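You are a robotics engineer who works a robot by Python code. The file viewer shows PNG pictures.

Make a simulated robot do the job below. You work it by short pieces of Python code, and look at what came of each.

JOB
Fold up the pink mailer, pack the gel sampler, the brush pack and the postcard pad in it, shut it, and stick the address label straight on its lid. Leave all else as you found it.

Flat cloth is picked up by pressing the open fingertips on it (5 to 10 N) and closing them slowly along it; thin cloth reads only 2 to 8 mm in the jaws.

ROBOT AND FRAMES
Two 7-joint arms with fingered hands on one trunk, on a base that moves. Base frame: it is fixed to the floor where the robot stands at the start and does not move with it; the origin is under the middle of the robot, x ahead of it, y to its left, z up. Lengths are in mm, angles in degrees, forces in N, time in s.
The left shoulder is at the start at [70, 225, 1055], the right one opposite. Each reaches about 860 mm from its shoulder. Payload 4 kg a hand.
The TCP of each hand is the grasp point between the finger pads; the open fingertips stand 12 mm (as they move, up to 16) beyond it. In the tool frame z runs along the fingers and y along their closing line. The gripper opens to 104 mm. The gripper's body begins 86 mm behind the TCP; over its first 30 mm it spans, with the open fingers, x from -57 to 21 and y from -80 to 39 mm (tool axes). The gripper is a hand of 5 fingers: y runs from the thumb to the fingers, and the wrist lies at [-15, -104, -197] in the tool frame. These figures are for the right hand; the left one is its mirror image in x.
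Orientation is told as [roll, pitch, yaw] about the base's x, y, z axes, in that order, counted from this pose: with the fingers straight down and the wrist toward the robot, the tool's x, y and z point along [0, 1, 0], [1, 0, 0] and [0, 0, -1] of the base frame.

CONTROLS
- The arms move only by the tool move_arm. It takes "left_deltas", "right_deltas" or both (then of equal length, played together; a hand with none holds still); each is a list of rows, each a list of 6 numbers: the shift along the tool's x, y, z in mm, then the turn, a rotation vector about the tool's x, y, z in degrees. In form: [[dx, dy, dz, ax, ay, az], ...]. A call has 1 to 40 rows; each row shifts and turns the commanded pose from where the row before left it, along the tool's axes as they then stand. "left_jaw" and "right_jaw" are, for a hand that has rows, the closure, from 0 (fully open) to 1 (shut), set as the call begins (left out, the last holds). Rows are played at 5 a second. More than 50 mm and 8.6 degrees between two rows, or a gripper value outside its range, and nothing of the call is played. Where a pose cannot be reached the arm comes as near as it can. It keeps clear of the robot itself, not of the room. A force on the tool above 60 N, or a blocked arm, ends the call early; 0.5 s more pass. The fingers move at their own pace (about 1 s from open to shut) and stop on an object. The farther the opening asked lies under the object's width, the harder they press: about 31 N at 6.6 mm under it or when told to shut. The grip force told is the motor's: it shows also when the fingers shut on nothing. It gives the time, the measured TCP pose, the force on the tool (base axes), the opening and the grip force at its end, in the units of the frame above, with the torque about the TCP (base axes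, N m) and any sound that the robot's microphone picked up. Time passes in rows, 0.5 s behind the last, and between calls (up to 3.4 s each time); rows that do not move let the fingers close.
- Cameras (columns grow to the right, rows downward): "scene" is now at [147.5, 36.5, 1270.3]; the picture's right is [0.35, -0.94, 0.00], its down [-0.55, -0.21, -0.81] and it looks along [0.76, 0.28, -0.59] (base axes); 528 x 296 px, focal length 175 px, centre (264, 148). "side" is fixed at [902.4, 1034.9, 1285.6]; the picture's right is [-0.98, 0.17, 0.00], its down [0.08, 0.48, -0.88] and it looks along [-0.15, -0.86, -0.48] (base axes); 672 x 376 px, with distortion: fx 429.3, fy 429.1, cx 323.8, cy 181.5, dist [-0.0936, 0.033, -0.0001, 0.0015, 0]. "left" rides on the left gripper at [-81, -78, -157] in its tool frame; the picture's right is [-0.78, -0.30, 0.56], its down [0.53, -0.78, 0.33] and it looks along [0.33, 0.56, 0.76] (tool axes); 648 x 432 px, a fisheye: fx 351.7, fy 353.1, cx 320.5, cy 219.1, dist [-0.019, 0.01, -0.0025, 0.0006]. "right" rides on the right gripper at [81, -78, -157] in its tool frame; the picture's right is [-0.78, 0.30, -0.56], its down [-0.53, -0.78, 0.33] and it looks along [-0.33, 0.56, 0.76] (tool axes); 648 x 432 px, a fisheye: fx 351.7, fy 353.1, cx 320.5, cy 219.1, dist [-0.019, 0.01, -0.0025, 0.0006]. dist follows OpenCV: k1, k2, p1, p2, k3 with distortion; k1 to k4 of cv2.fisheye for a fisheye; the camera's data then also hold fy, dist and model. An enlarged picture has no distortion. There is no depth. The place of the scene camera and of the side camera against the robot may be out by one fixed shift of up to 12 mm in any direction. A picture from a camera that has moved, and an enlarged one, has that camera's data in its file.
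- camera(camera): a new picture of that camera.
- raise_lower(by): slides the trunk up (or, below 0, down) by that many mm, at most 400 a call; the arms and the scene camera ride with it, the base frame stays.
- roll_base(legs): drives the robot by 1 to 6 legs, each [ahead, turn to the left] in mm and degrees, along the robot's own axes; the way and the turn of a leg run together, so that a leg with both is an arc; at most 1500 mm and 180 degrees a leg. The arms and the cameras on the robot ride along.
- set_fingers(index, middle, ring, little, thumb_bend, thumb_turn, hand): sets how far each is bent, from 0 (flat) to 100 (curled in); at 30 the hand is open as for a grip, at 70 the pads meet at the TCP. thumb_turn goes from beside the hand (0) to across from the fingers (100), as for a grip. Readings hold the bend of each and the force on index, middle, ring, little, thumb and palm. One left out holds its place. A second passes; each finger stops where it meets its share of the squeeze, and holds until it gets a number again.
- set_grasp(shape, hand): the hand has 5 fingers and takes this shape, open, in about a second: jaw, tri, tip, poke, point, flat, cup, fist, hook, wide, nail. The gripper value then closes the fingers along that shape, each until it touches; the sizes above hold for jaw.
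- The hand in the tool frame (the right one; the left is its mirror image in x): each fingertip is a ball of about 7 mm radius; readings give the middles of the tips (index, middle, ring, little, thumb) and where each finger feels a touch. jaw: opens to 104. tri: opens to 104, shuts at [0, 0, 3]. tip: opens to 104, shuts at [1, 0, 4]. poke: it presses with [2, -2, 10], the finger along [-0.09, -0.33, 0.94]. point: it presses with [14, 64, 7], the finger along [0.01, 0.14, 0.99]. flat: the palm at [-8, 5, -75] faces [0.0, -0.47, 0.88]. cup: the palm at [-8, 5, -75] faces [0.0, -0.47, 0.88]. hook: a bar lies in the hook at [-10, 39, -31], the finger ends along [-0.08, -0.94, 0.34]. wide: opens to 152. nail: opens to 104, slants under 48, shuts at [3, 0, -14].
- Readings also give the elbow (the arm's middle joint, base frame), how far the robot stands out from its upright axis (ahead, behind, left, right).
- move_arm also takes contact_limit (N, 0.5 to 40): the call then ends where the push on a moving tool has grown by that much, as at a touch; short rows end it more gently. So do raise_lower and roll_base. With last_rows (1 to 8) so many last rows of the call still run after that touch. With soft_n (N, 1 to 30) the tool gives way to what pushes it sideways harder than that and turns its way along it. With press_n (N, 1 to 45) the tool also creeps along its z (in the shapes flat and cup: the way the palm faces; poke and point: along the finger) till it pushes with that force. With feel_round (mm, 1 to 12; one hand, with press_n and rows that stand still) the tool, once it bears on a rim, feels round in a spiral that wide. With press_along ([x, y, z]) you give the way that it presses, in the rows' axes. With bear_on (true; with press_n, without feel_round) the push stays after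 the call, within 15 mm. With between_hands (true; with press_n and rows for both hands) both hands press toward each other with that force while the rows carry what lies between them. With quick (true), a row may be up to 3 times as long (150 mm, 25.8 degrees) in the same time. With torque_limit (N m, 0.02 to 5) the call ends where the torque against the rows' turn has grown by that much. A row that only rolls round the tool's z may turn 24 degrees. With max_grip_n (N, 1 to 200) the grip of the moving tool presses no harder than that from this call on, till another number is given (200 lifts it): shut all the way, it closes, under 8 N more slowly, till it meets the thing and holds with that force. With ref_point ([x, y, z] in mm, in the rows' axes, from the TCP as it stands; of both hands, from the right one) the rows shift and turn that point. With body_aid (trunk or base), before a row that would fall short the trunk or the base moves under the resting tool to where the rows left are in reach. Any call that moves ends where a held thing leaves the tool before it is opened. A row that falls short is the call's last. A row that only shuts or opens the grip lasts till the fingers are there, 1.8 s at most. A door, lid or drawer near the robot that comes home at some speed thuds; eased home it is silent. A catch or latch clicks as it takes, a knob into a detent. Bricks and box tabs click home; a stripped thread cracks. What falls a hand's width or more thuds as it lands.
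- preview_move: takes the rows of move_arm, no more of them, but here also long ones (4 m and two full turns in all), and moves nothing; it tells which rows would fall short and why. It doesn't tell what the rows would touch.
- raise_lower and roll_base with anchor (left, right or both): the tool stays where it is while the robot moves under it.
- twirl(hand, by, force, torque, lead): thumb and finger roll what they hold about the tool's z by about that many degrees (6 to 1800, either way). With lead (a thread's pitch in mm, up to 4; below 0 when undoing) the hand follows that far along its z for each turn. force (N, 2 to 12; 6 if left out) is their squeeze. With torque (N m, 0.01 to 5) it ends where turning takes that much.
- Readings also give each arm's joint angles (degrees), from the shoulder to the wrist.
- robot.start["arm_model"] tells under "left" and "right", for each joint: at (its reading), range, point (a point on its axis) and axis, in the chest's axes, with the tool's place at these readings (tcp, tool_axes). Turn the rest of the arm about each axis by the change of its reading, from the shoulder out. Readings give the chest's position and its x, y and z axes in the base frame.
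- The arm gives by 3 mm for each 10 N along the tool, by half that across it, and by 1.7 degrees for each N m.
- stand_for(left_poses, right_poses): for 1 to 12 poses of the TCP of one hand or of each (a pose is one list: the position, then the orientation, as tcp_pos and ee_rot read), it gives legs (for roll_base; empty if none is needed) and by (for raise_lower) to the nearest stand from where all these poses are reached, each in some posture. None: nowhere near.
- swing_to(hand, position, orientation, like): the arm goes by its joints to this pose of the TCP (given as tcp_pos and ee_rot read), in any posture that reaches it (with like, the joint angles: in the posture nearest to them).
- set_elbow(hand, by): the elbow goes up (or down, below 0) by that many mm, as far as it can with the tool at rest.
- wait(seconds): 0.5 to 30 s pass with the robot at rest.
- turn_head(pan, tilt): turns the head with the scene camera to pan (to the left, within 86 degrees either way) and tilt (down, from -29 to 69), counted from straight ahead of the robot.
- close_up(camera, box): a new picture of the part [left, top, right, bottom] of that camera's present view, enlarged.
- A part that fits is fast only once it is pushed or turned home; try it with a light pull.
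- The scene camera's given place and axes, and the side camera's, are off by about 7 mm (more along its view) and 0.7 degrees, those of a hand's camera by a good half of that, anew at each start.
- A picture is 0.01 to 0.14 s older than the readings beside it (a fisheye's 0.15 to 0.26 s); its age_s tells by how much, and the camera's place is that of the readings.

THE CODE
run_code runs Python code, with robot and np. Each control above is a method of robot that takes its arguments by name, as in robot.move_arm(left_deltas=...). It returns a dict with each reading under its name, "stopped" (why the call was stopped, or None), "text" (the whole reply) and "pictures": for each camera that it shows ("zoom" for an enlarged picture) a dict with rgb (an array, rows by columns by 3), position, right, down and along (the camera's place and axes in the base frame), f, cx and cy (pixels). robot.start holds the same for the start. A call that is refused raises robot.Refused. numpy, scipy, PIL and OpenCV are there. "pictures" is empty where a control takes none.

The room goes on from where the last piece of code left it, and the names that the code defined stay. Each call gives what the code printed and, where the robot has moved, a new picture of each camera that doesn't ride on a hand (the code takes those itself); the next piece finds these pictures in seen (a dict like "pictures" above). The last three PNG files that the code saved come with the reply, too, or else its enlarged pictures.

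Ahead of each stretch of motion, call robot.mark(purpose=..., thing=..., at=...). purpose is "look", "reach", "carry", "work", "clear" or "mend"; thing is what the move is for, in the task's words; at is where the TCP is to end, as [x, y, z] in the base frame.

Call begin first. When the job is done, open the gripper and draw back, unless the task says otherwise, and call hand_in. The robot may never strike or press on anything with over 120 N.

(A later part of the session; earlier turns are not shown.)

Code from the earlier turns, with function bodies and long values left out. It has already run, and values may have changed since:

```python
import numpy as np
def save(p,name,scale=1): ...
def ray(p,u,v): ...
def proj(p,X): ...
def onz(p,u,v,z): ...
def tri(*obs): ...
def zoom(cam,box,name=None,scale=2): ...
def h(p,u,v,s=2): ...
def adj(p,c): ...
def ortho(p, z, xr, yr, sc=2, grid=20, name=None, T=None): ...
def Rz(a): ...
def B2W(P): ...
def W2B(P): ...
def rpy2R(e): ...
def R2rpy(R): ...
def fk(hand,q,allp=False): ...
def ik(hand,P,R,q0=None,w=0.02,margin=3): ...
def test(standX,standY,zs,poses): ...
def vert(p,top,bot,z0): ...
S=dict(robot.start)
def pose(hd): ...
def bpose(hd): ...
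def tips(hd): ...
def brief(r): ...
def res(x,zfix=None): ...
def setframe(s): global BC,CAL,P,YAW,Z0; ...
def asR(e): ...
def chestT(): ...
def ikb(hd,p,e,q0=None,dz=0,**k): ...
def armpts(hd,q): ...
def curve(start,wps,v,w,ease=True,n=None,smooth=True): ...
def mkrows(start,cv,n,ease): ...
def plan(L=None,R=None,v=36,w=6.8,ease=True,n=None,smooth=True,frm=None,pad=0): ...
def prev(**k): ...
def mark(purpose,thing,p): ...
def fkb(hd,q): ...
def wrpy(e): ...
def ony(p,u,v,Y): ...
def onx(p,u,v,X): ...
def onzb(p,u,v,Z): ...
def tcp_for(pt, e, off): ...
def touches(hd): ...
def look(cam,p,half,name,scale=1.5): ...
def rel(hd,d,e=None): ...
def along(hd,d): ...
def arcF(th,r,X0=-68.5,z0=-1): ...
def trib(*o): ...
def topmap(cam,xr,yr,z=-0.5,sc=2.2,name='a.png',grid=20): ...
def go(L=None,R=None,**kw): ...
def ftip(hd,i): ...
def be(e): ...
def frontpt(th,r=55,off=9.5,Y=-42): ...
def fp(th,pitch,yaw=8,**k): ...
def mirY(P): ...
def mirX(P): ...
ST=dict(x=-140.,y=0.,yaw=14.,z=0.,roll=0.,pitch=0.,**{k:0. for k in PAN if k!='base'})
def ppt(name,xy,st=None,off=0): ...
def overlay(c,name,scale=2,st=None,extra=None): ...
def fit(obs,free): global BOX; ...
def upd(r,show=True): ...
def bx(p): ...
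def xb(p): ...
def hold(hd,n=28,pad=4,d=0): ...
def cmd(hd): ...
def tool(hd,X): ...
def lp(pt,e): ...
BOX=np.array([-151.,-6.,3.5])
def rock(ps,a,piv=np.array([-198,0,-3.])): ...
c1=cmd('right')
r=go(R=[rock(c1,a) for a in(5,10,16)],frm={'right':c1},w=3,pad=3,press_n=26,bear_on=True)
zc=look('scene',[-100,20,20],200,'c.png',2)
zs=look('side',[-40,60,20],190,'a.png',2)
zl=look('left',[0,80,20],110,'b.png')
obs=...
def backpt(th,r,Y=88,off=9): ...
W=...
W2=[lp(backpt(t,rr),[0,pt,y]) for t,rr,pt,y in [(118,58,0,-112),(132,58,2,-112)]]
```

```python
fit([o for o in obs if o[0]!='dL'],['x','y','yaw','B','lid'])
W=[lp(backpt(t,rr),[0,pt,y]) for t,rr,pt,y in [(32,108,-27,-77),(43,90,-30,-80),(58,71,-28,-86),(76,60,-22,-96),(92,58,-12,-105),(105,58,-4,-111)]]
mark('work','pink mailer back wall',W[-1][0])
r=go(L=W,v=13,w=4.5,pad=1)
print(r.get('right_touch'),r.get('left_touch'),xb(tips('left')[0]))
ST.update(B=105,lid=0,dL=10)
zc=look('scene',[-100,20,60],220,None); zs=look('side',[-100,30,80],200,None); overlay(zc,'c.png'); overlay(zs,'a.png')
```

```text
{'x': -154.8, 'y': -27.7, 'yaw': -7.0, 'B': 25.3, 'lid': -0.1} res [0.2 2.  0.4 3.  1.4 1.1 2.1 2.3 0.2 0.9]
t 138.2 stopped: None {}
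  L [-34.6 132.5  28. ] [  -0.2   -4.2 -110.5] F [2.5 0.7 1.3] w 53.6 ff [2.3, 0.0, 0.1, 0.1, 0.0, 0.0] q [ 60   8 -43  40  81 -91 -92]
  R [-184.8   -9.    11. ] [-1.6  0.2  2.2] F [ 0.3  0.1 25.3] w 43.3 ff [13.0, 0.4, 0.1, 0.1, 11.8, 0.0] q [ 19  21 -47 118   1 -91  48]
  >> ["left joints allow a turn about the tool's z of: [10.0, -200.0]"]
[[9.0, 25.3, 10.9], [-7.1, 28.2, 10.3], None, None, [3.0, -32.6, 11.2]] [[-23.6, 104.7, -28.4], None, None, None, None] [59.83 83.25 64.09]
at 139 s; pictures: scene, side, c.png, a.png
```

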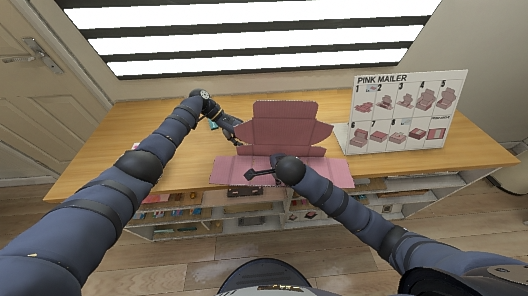

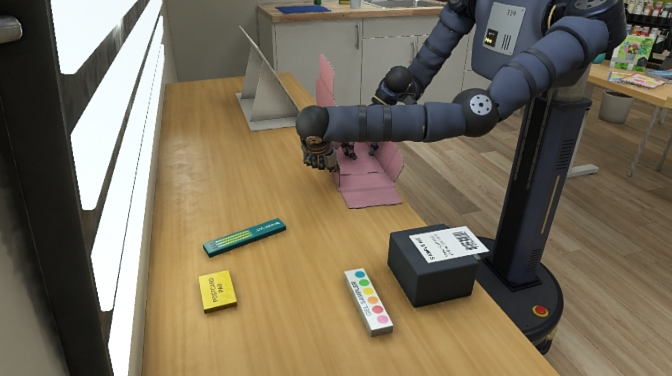

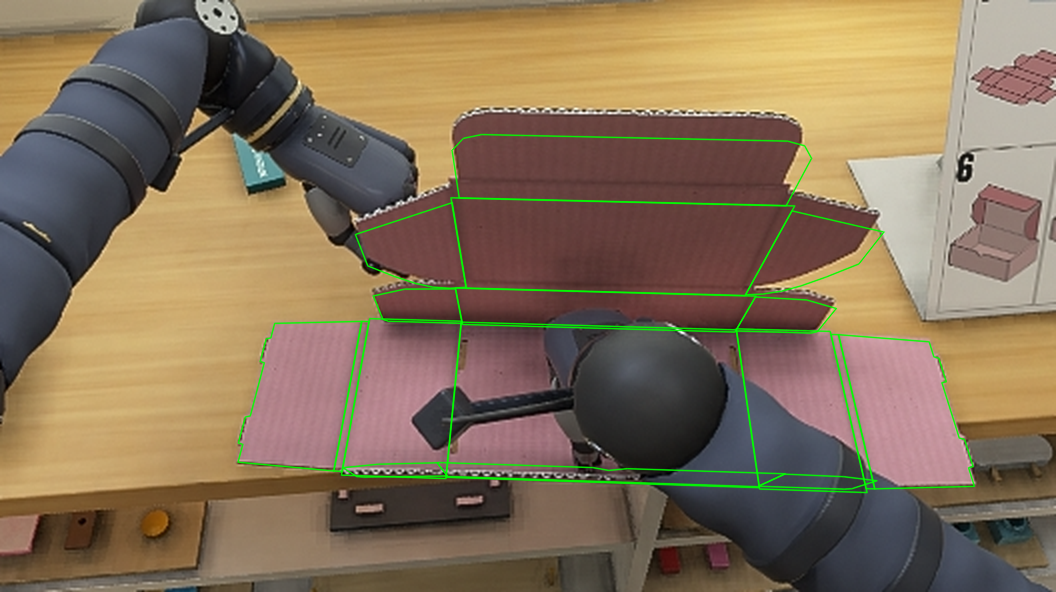

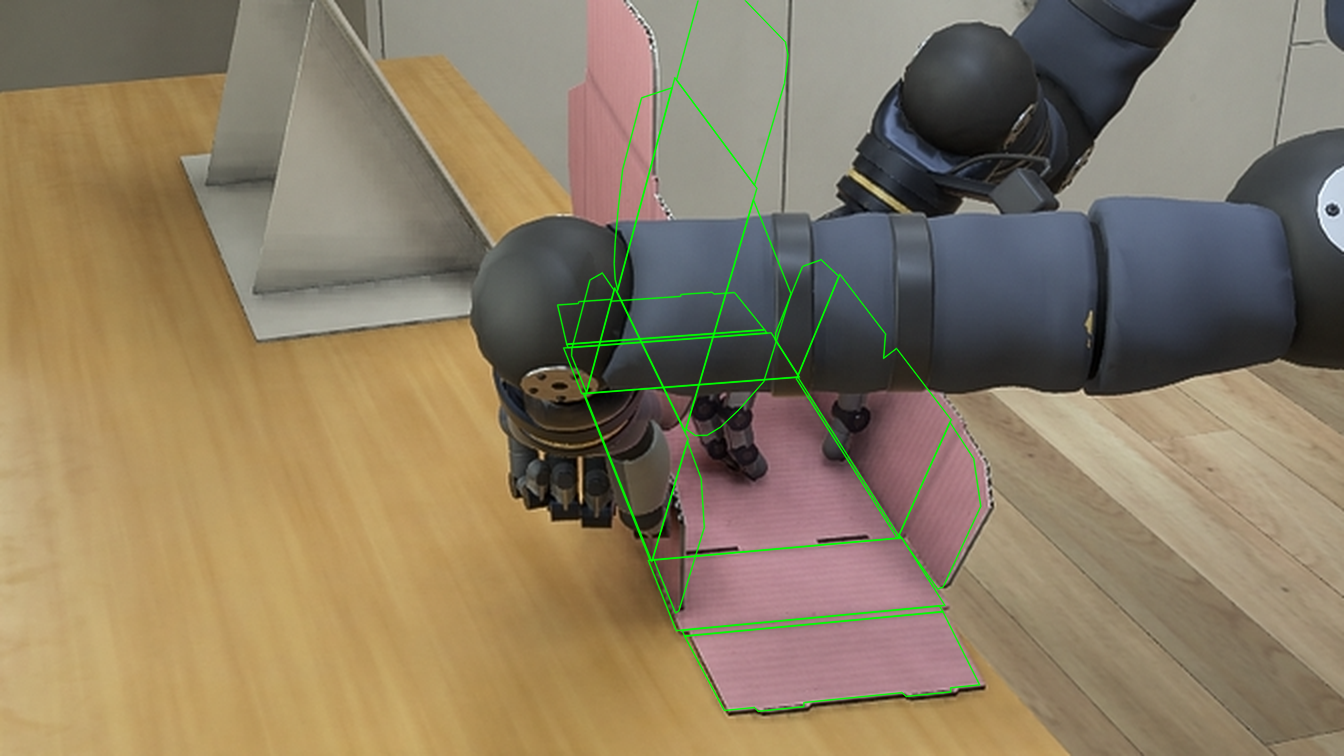

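```python
W2=[lp(backpt(t,rr,Y=90),[0,pt,y]) for t,rr,pt,y in [(120,54,0,-112),(137,53,3,-113)]]
r=go(L=W2,v=10,w=4.5,pad=1)
print(r.get('right_touch'),r.get('left_touch'),xb(tips('left')[[0,4]]))
ST.update(B=128,lid=-5)
zc=look('scene',[-100,20,60],220,None); zs=look('side',[-100,30,80],200,None); overlay(zc,'c.png'); overlay(zs,'a.png')
```

```text
t 139.3 stopped: stopped in row 2 (left hand): the held thing left the tool; the commanded pose is now the measured one {}
  L [-34.7 132.2  28.7] [  -0.6   -4.1 -110.1] F [ 1.9  0.  -0.5] w 52.9 ff [2.8, 0.1, 0.0, 0.1, 0.1, 0.1] q [ 60   8 -43  39  81 -91 -92]
  R [-184.8   -9.1   11. ] [-1.5  0.1  2.3] F [-1.5 -0.3 26.5] w 43.3 ff [14.2, 0.7, 0.0, 0.0, 10.6, 0.0] q [ 19  21 -47 118   1 -91  48]
  >> ["left joints allow a turn about the tool's z of: [10.0, -200.0]", 'stopped in row 2 (left hand): the held thing left the tool; the commanded pose is now the measured one']
t 140.6 stopped: None {}
  L [-56.6 142.6  23.1] [   0.4    2.5 -111.8] F [10.3  1.7  1.7] w 54.8 ff [8.9, 0.0, 0.0, 0.1, 0.0, 0.0] q [ 55  13 -46  55  77 -90 -84]
  R [-185.1   -8.9   11. ] [-1.5  0.   2.2] F [-3.2 -1.2 27.1] w 43.5 ff [13.6, 3.3, 0.0, 0.1, 13.9, 0.1] q [ 19  21 -47 119   1 -91  48]
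  >> ["left joints allow a turn about the tool's z of: [40.0, -180.0]"]
[[8.6, 25.3, 10.9], [-10.5, 39.9, -83.3], None, None, [2.5, -31.8, 10.9]] [[-9.1, 104.9, -25.8], None, None, None, None] [[ 46.1   86.13  46.46]
 [ 52.   155.48  49.07]]
at 141 s; pictures: scene, side, c.png, a.png
```

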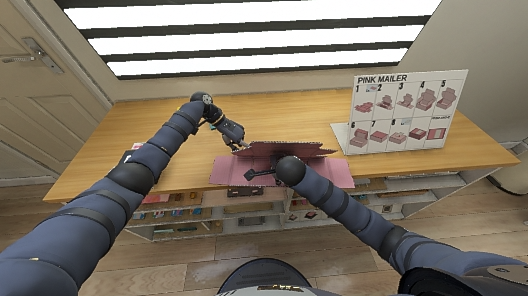

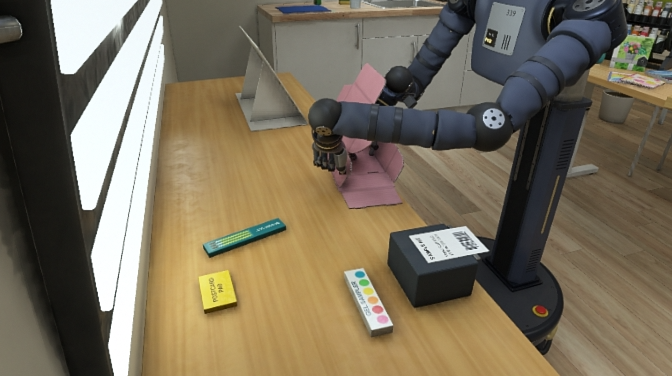

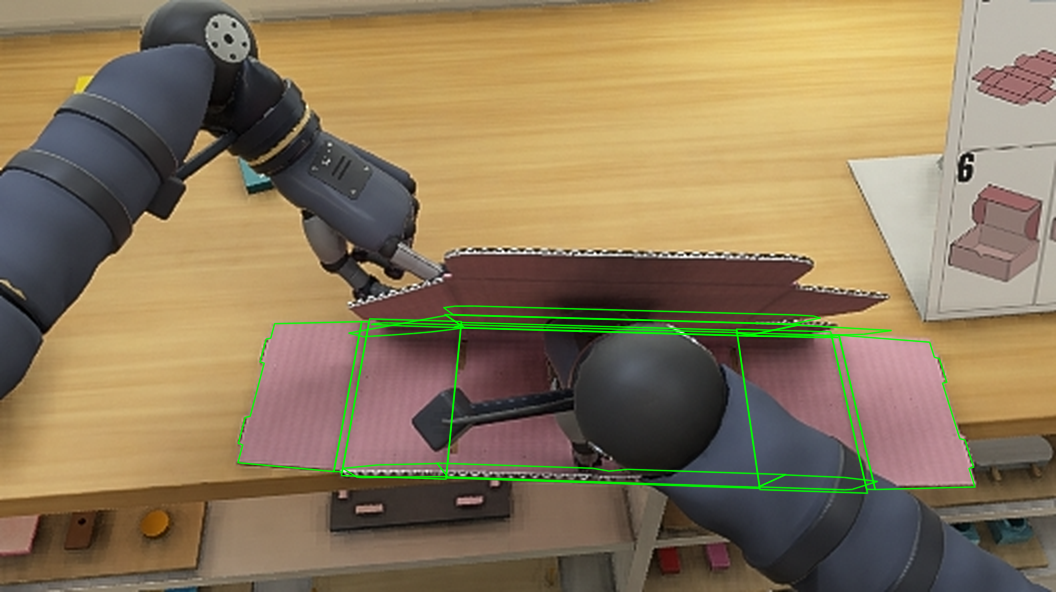

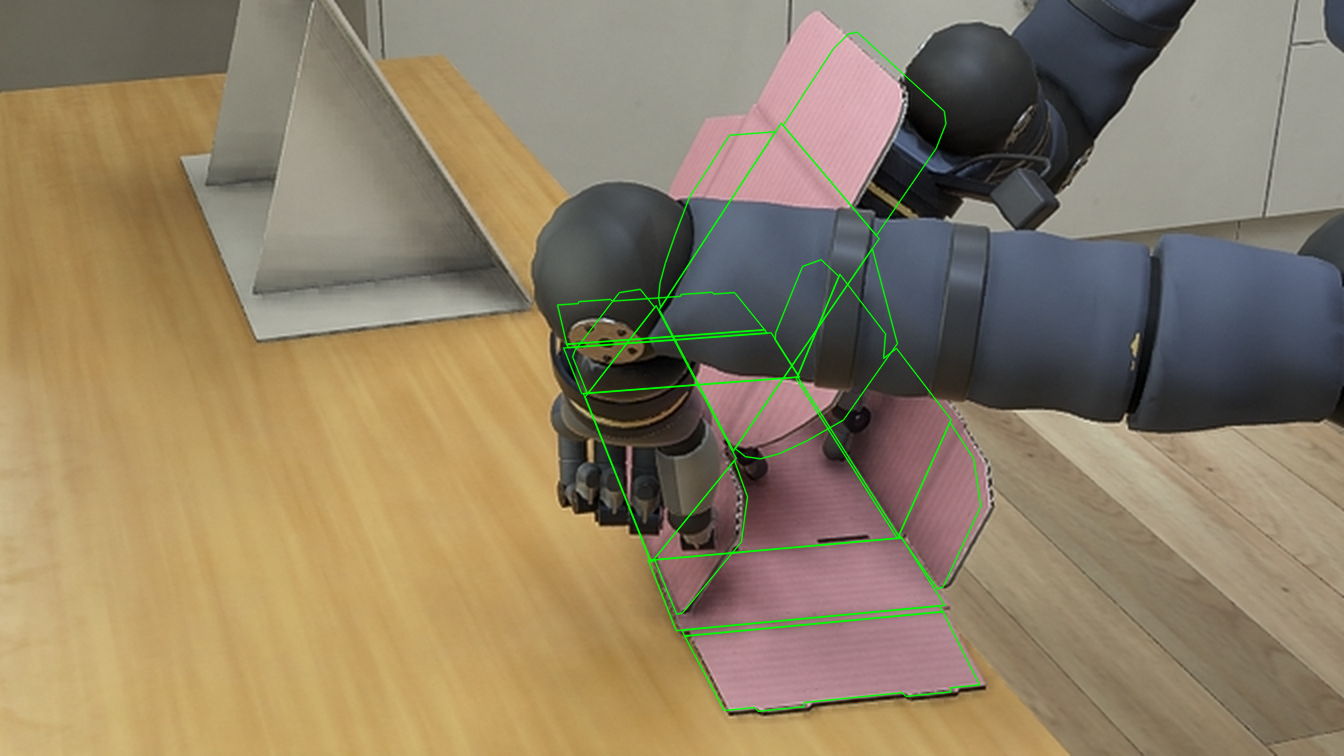

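```python
W=[lp(backpt(t,rr,Y=Y),[0,pt,y]) for t,rr,Y,pt,y in [(112,56,90,-2,-111),(88,56,96,-10,-104),(62,50,125,-12,-94)]]+[lp(bx([108,160,24]),[0,-3,-90])]
mark('reach','pink mailer rear left ear',W[-1][0])
r=go(L=W,v=20,w=5,pad=1)
print(r.get('left_touch'),xb(tips('left')[[0,4]]))
ST.update(B=58,lid=-8)
zc=look('scene',[-100,20,60],220,None); zs=look('side',[-60,30,60],200,None); overlay(zc,'c.png'); overlay(zs,'a.png'); zl=look('left',[-60,90,40],120,None); overlay(zl,'b.png',1.5)
```

```text
t 143.8 stopped: None {}
  L [-16.4 208.9  -3.1] [  0.5  -2.7 -91.9] F [-0.3 -0.2  0.4] w 55.3 ff [0.4, 0.1, 0.0, 0.0, 0.0, 0.1] q [ 53  18 -38  46  78 -82 -83]
  R [-185.1   -8.9   11. ] [-1.5  0.2  2.2] F [-1.4 -1.1 25.4] w 43.7 ff [13.5, 0.5, 0.0, 0.0, 11.4, 0.0] q [ 19  21 -47 118   1 -91  48]
  >> ["left joints allow a turn about the tool's z of: [20.0, -210.0]"]
[[-19.1, 82.2, -45.0], None, None, None, None] [[104.65 152.64  31.78]
 [ 93.67 221.82  25.54]]
at 144 s; pictures: scene, side, c.png, a.png, b.png
```

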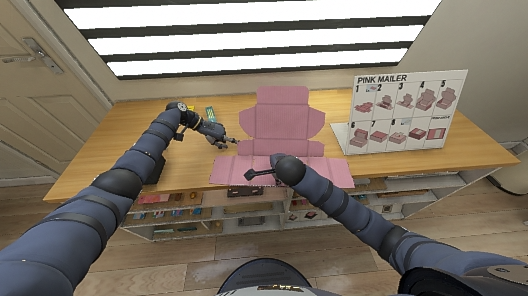

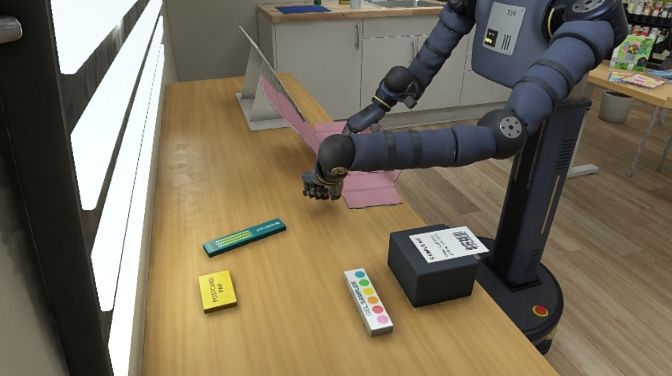

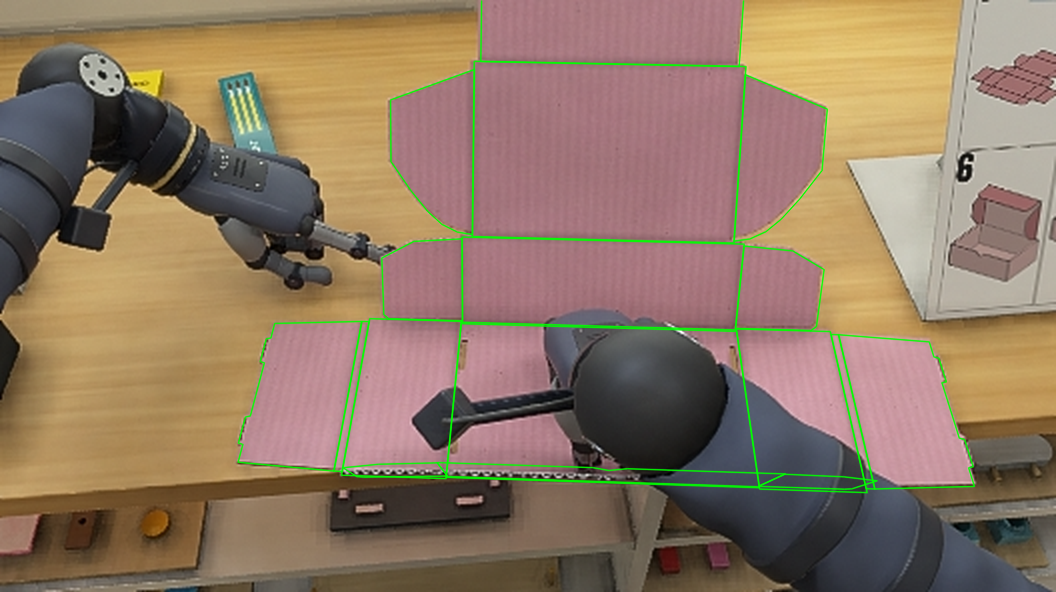

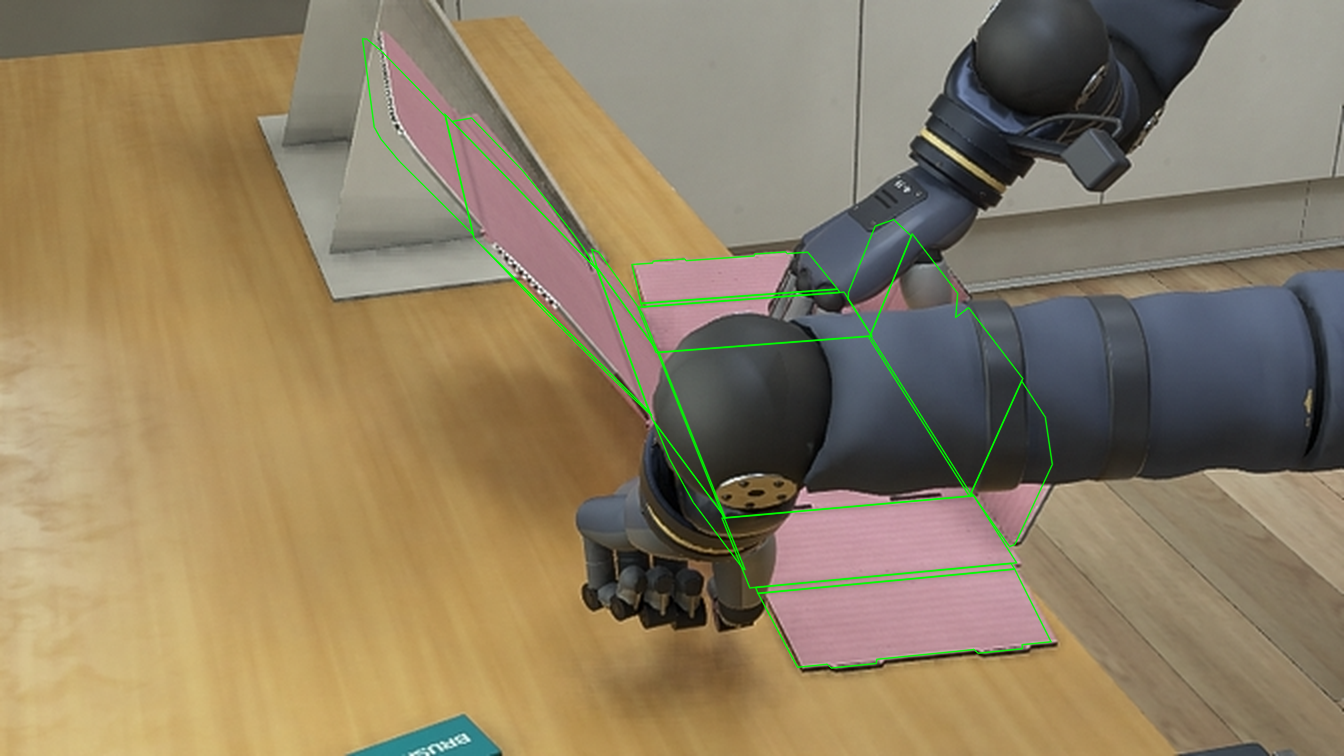

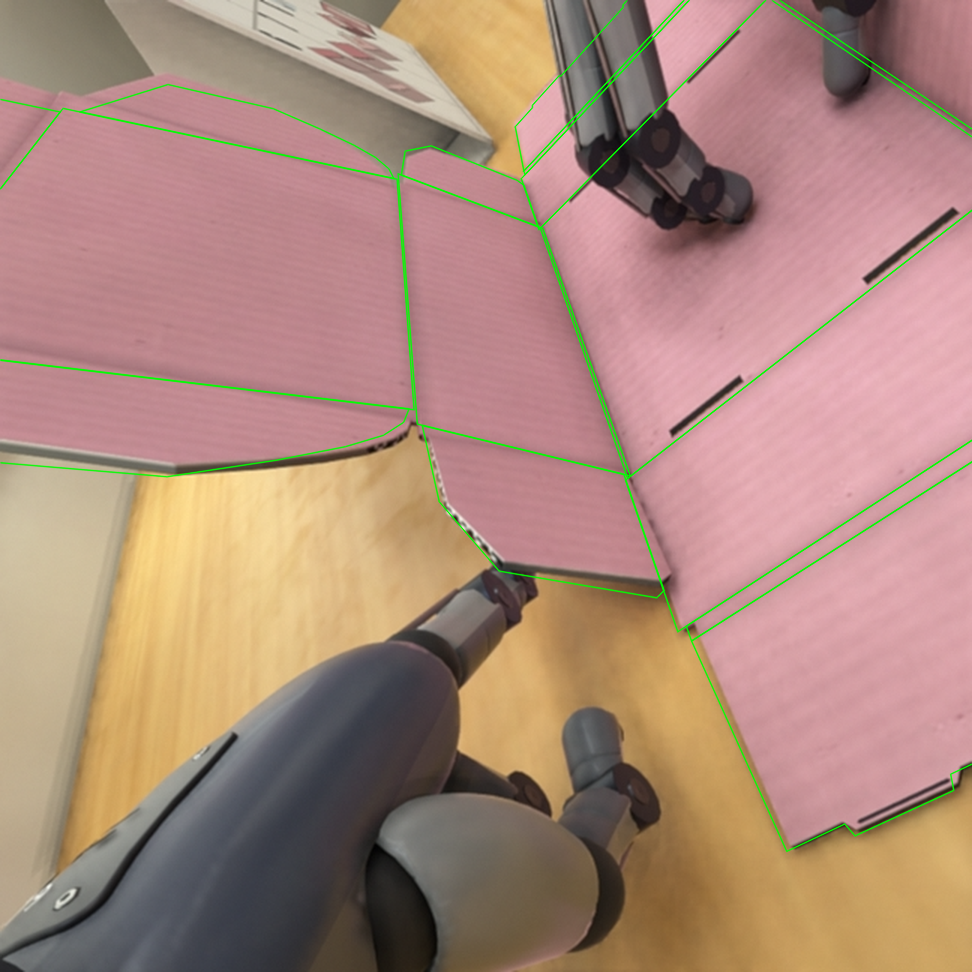

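```python
print(S['left_fingertips'][0]); IXL=np.array([-11.,99,-27])
def lb(pt,pitch=0,yaw=-90,roll=0): return lp(bx(pt),be([roll,pitch,yaw]))
W=[lb([88,160,31],-3,-86),lb([68,158,38],-3,-86),lb([47,146,42],-3,-86),lb([34,122,44],-3,-86),lb([37,98,44],-3,-84),lb([52,81,43],-3,-80)]
mark('work','pink mailer rear left ear',W[-1][0])
r=go(L=W,v=14,pad=1)
print(r.get('left_touch'),xb(tips('left')[[0,4]]))
ST.update(B=55,lid=-6,eBL=135)
zc=look('scene',[-100,20,40],150,None); overlay(zc,'c.png'); zl=look('left',[-90,70,40],90,None); overlay(zl,'b.png',1.5)
```

```text
[-12.4, 99.9, -30.3]
t 146.5 stopped: None {}
  L [-87.1 143.7  10.1] [ -0.3  -3.1 -86.8] F [-0.7  0.8  1.5] w 59.7 ff [0.6, 0.0, 0.1, 0.0, 0.0, 0.1] q [ 41  22 -40  76  74 -77 -58]
  R [-185.1   -8.9   11. ] [-1.5  0.1  2.2] F [-0.2  0.3 25.3] w 43.7 ff [13.5, 0.7, 0.0, 0.0, 11.3, 0.0] q [ 19  21 -47 118   1 -91  48]
  >> ["left joints allow a turn about the tool's z of: [120.0, -150.0]"]
[[1.6, 110.6, -35.4], None, None, None, None] [[ 62.32  79.03  49.32]
 [ 34.51 147.55  39.18]]
at 147 s; pictures: scene, side, c.png, b.png
```

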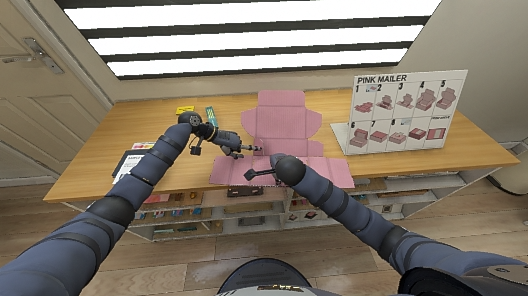

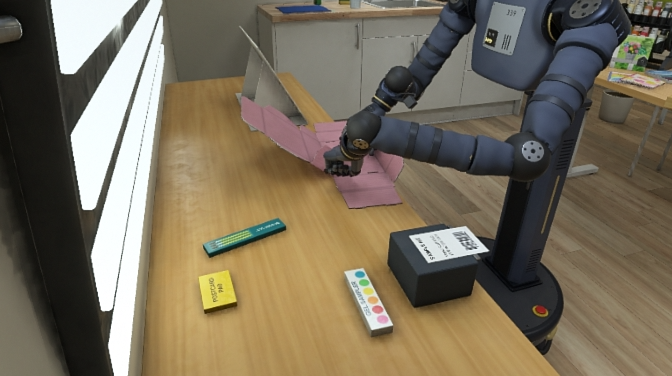

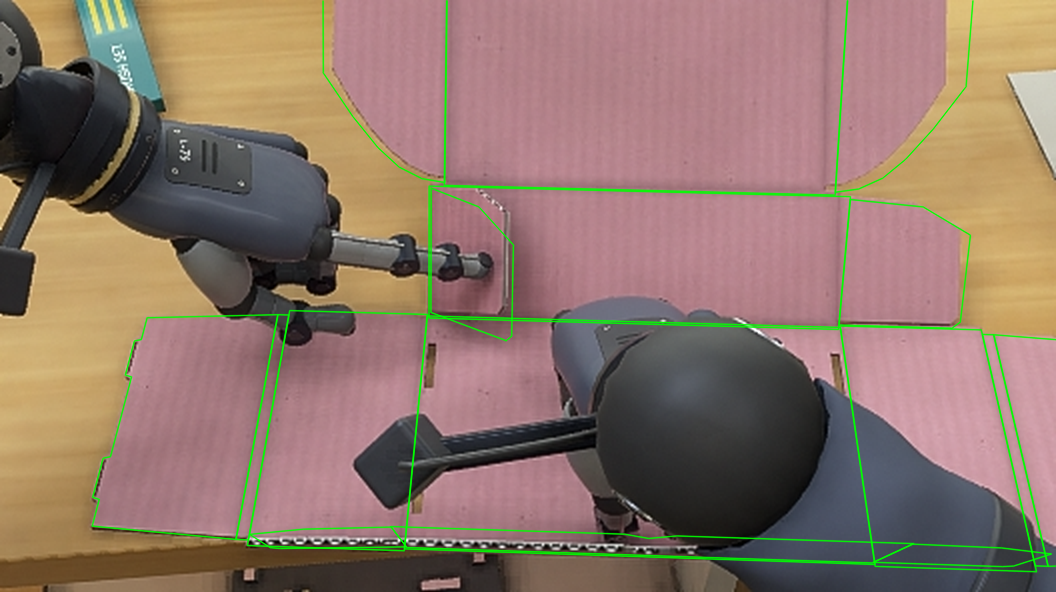

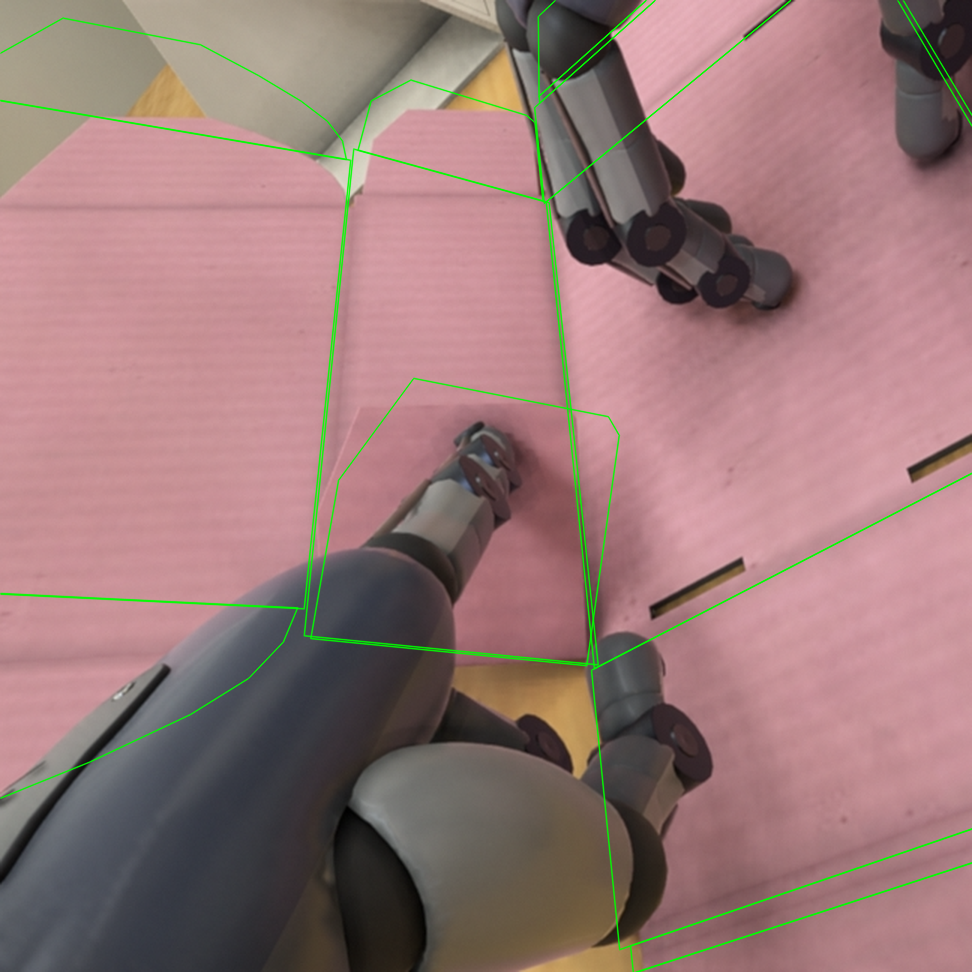

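```python
c1=look('scene',bx((30,0,20)),75,'a.png',2)
c2=look('side',bx((30,0,20)),75,'b.png',2)
r=robot.camera(camera='left'); save(r['pictures']['left'],'c.png') if False else None
from PIL import Image
Image.fromarray(r['pictures']['left']['rgb']).resize((972,648)).save('c.png')
```

```text
at 147 s; pictures: a.png, b.png, c.png
```

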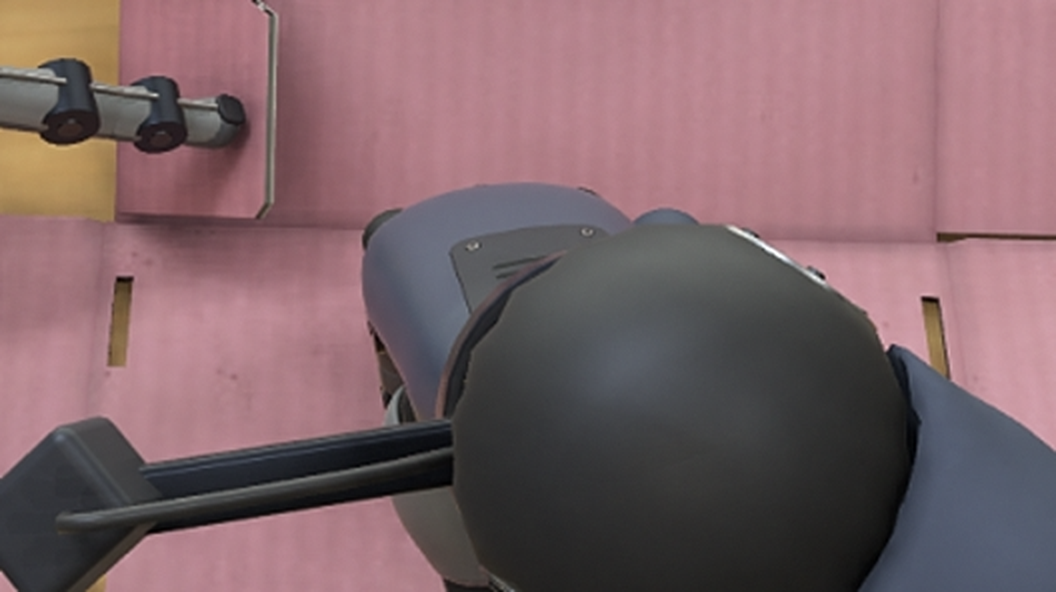

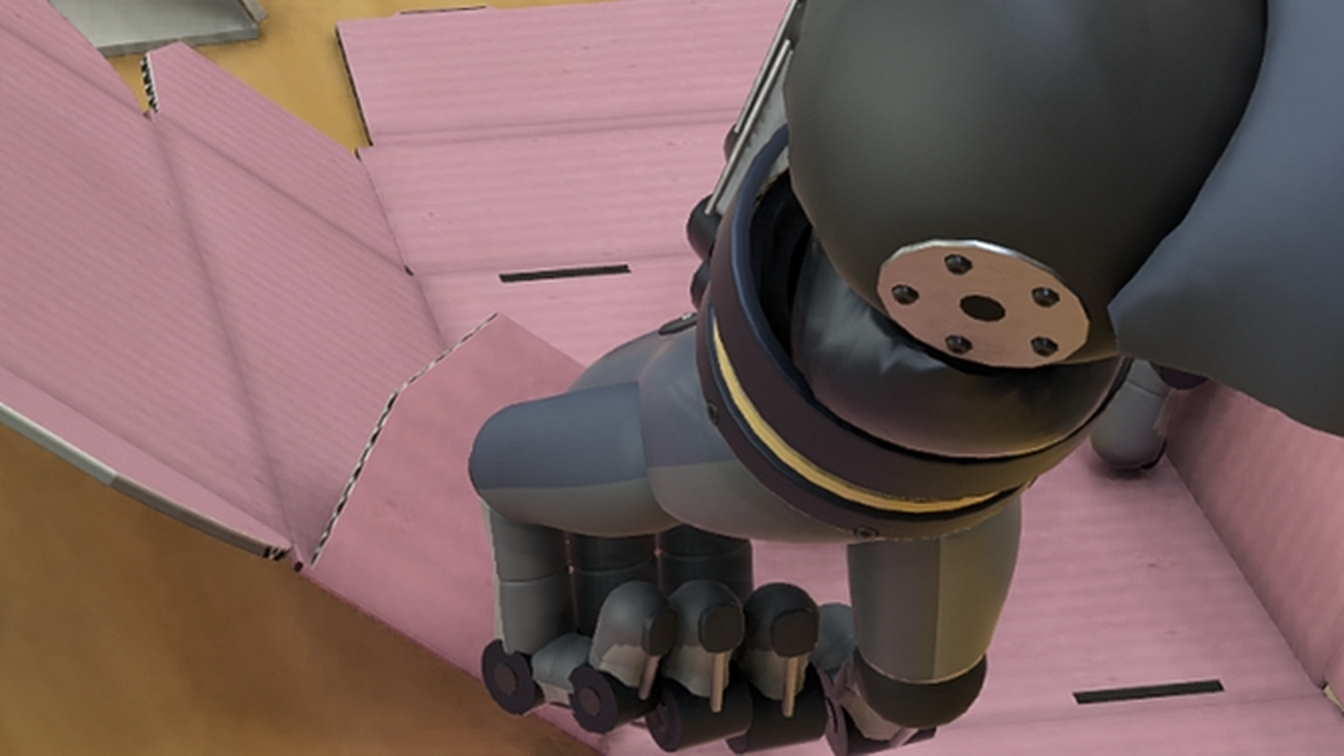

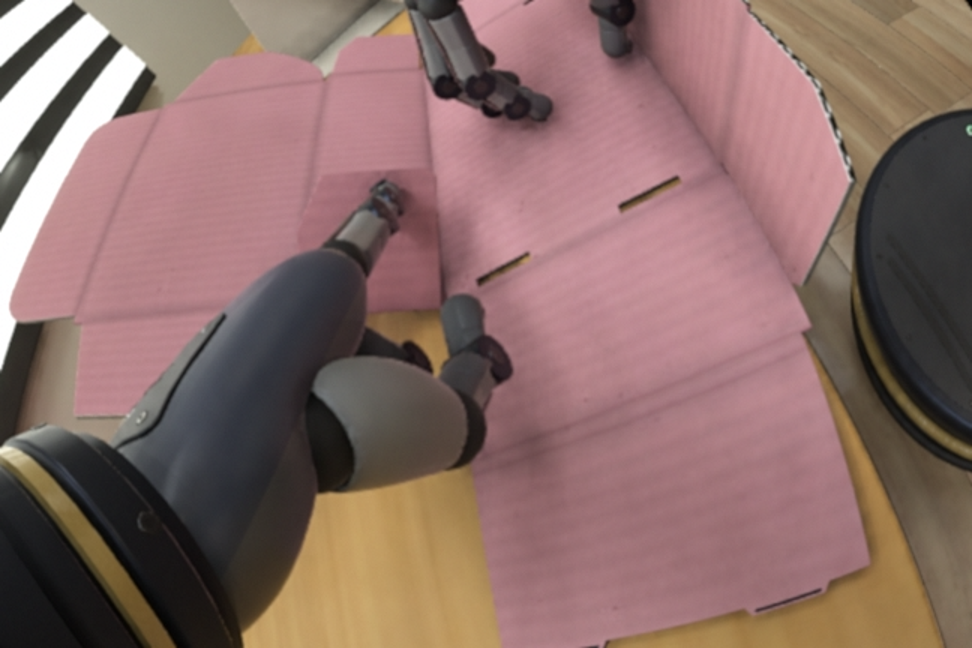

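```python
print(xb(tips('left')[0]), R2rpy(bpose('left')[1]) if 'R2rpy' in globals() else None)
wp=[lb((52,108,54),-3,-82),lb((50,150,52),-2,-85),lb((10,192,42)),lb((-70,200,32)),lb((-100,190,29)),lb((-101,163,29))]
prev(L=wp)
mark('reach','front left ear of the mailer',wp[-1][0])
r=go(L=wp)
c1=look('scene',bx((0,60,20)),130,'a.png',2)
c2=look('side',bx((0,60,20)),110,'b.png',2)
print(xb(tips('left')[0]))
```

```text
[62.32 79.03 49.32] [ -0.3   -3.1  -86.78]
8 rows: every row is in reach
left fingertips at the last pose, as now bent (base frame): [[557.0, 131.0, 799.0], [568.0, 241.0, 823.0], [583.0, 244.0, 828.0], [595.0, 243.0, 831.0], [542.0, 204.0, 793.0]]
t 148.8 stopped: None {}
  L [-213.5  242.4    3.4] [  0.    0.4 -97.1] F [-0.   0.4 -0.9] w 50.8 ff [0.0, 0.0, 0.0, 0.0, 0.1, 0.0] q [ 24  42 -34 103  81 -81 -63]
  R [-185.2   -8.9   11. ] [-1.5  0.1  2.2] F [-1.2 -0.9 25.6] w 43.7 ff [13.1, 0.7, 0.1, 0.1, 11.7, 0.1] q [ 19  21 -47 118   1 -91  48]
  >> ["left joints allow a turn about the tool's z of: [150.0, -170.0]"]
[-103.04  164.85   26.44]
at 149 s; pictures: scene, side, a.png, b.png
```

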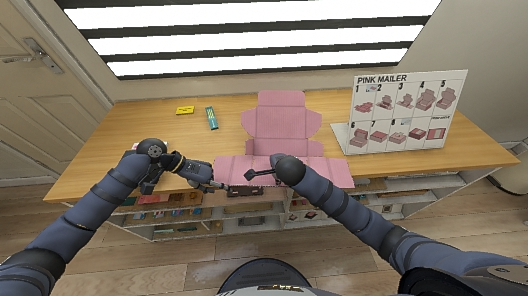

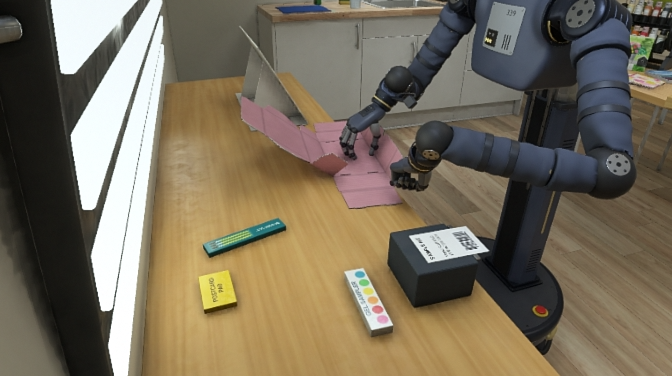

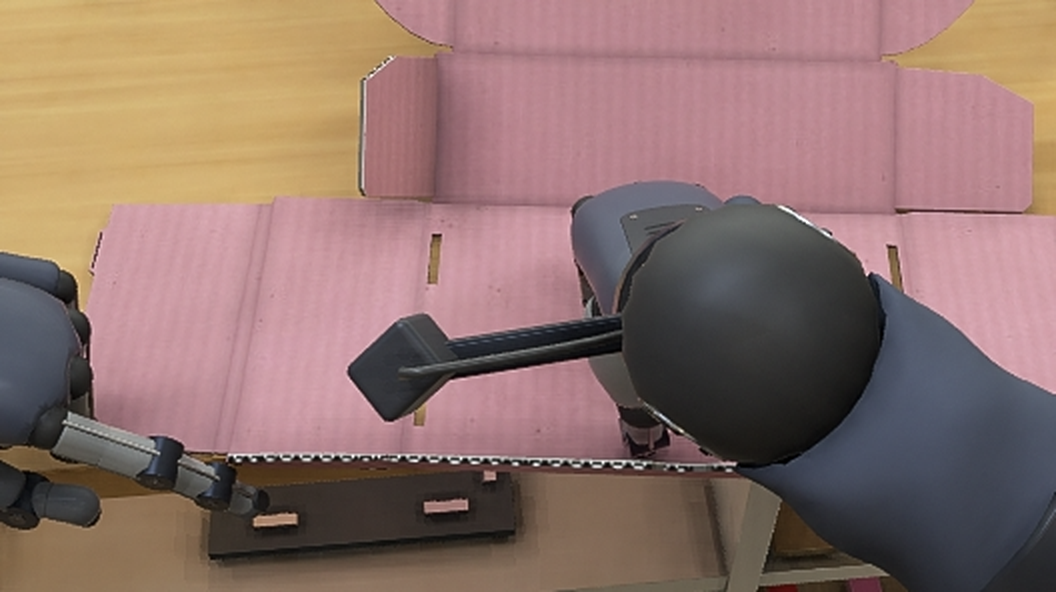

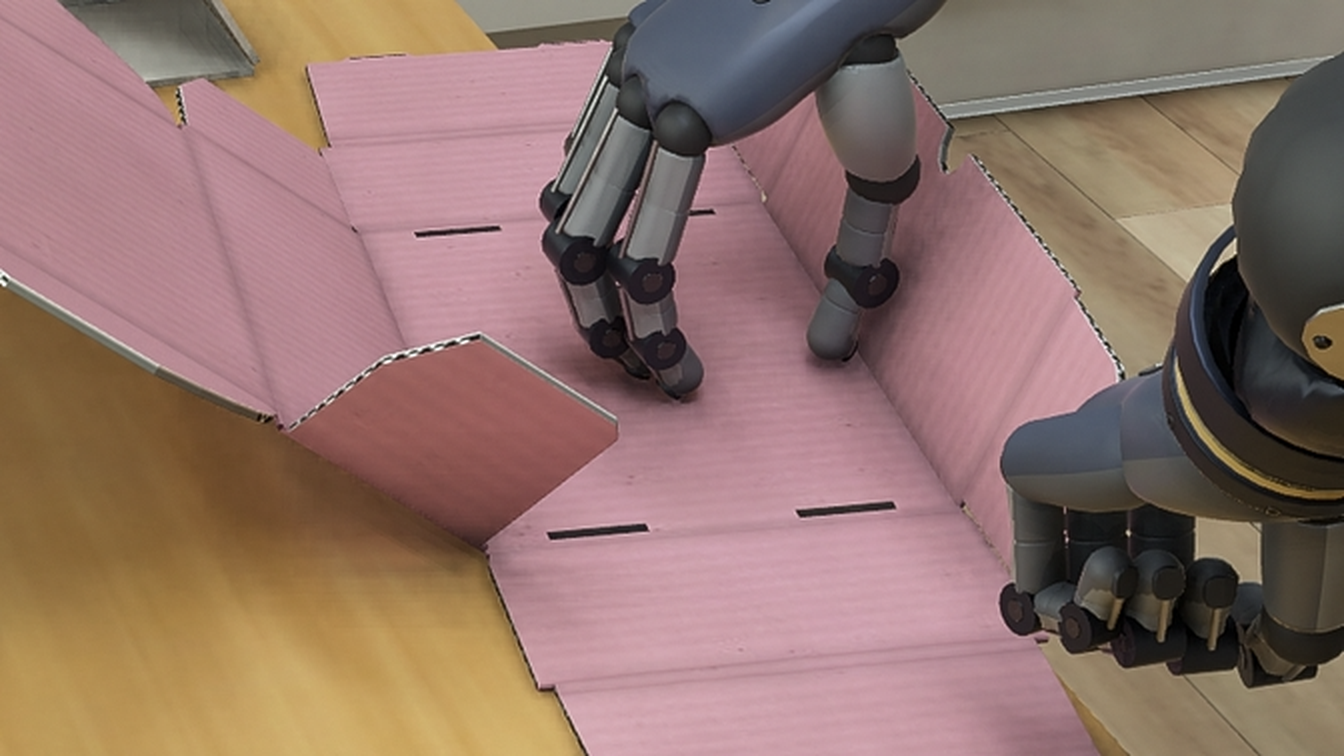

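```python
obs=[('eBL',(123,174),h(c2,480,337)),('eBL',(137.5,148),h(c2,383,357)),('eBL',(75,174),h(c2,618,420)),('eBL',(140.5,110),h(c2,290,427)),
('eBL',(123,174),h(c1,363,80)),('eBL',(75,174),h(c1,362,190)),('eBR',(137.5,-148),h(c1,988,76)),('eBR',(123,-174),h(c1,1033,102)),
('iL',(62.5,262.5),h(c1,112,206)),('oL',(70,186),h(c1,273,198)),('oR',(70,-186),h(c2,321,150)),('oL',(70,186),h(c2,539,688)),('F',(-142,11),h(c2,972,158)),('F',(-142,110),h(c2,1076,290))]
fit(obs,['x','y','yaw','B','eBL','F'])
overlay(c1,'a.png'); overlay(c2,'b.png')
```

```text
{'x': -156.0, 'y': -27.0, 'yaw': -6.9, 'B': 38.2, 'eBL': 65.3, 'F': 64.3} res [0.4 1.8 1.1 2.2 2.6 2.  4.1 2.9 0.4 0.4 1.6 1.7 1.2 0.5]
at 149 s; pictures: a.png, b.png
```

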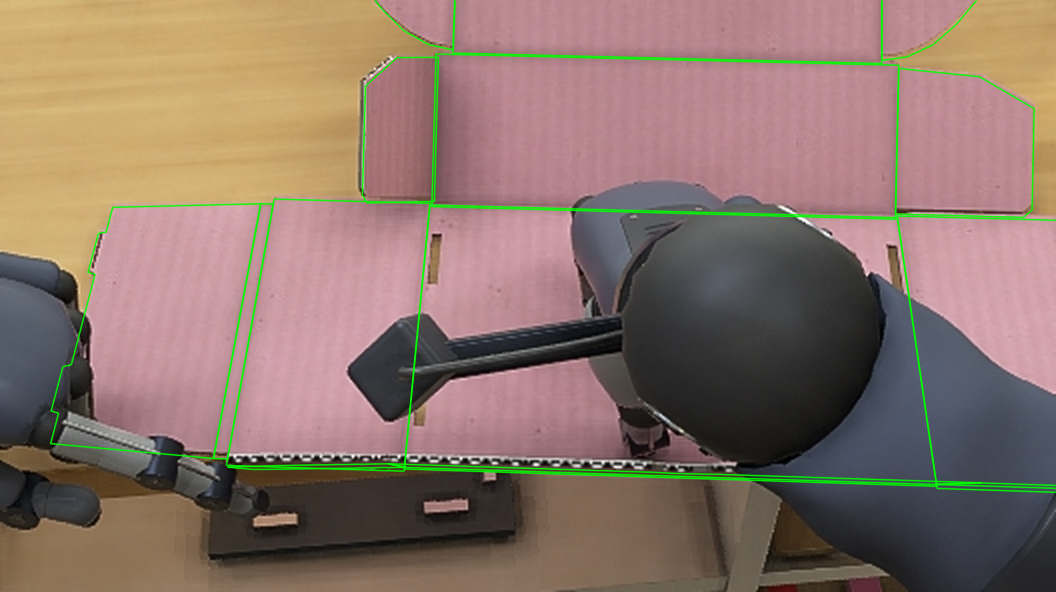

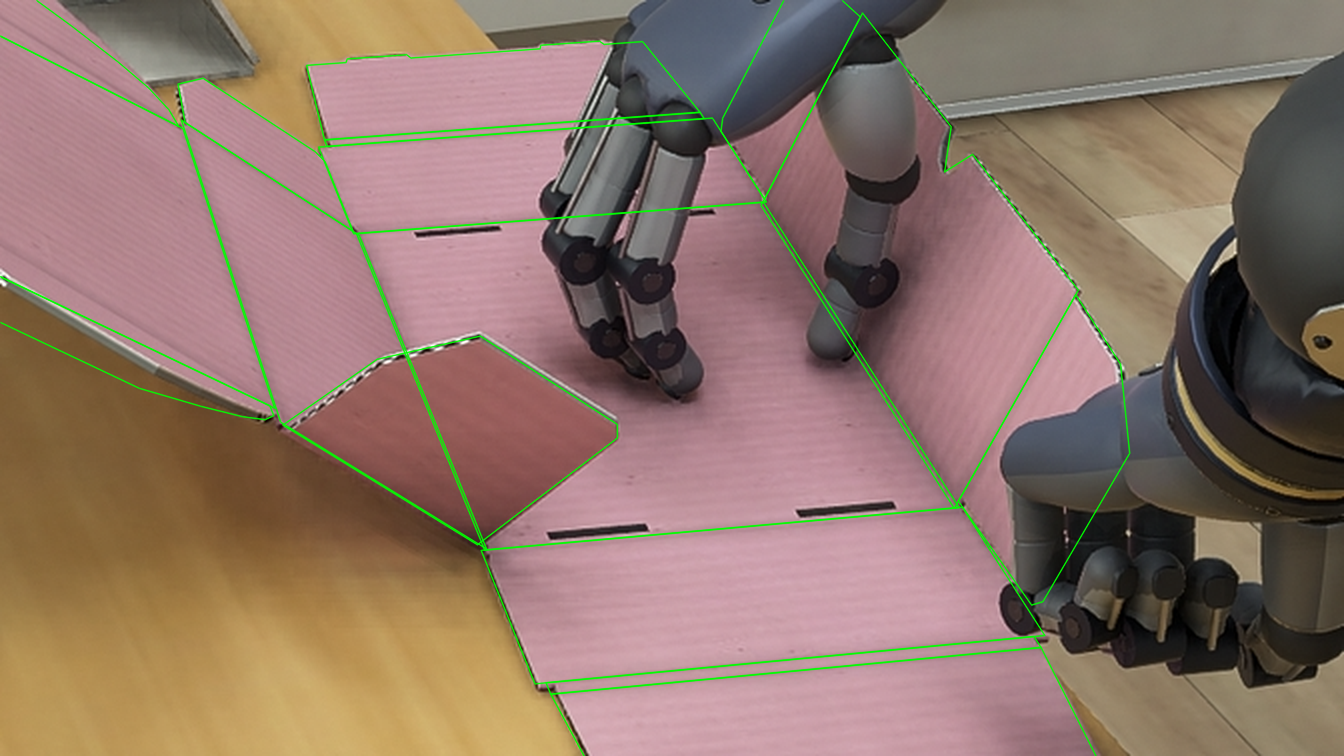

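```python
pts=[]
for F_,e_,s_,r_ in[(68,0,38,52),(75,25,40,50),(75,55,42,47),(70,85,44,45),(66,108,46,45),(62,126,48,45)]:
    p=xb(ppt('eFL',(-69-s_,110+r_),dict(ST,F=F_,eFL=e_),off=-9.5)); pts.append(p); print(p.round())
wp=[lb(p) for p in pts]
mark('work','front left ear of the mailer',wp[-1][0])
r=go(L=wp,v=22)
print(xb(tips('left')[0]))
c1=look('scene',bx((0,60,20)),130,'a.png',2)
c2=look('side',bx((0,60,20)),110,'b.png',2)
```

```text
[-91. 162.  30.]
[-66. 159.  40.]
[-47. 144.  48.]
[-43. 122.  55.]
[-46. 104.  59.]
[-55.  90.  60.]
t 150.4 stopped: None {}
  L [-176.6  167.7   31.8] [  0.2  -0.2 -97.1] F [ 0.5  0.5 -0.3] w 55.1 ff [0.9, 0.1, 0.1, 0.1, 0.0, 0.0] q [ 34  31 -40  98  76 -84 -55]
  R [-185.1   -8.9   11. ] [-1.5  0.2  2.2] F [-1.7 -0.8 25.1] w 43.7 ff [13.8, 0.7, 0.0, 0.0, 10.8, 0.1] q [ 19  21 -47 118   1 -91  48]
  >> ["left joints allow a turn about the tool's z of: [150.0, -150.0]"]
[-60.7   90.78  61.41]
at 150 s; pictures: scene, side, a.png, b.png
```

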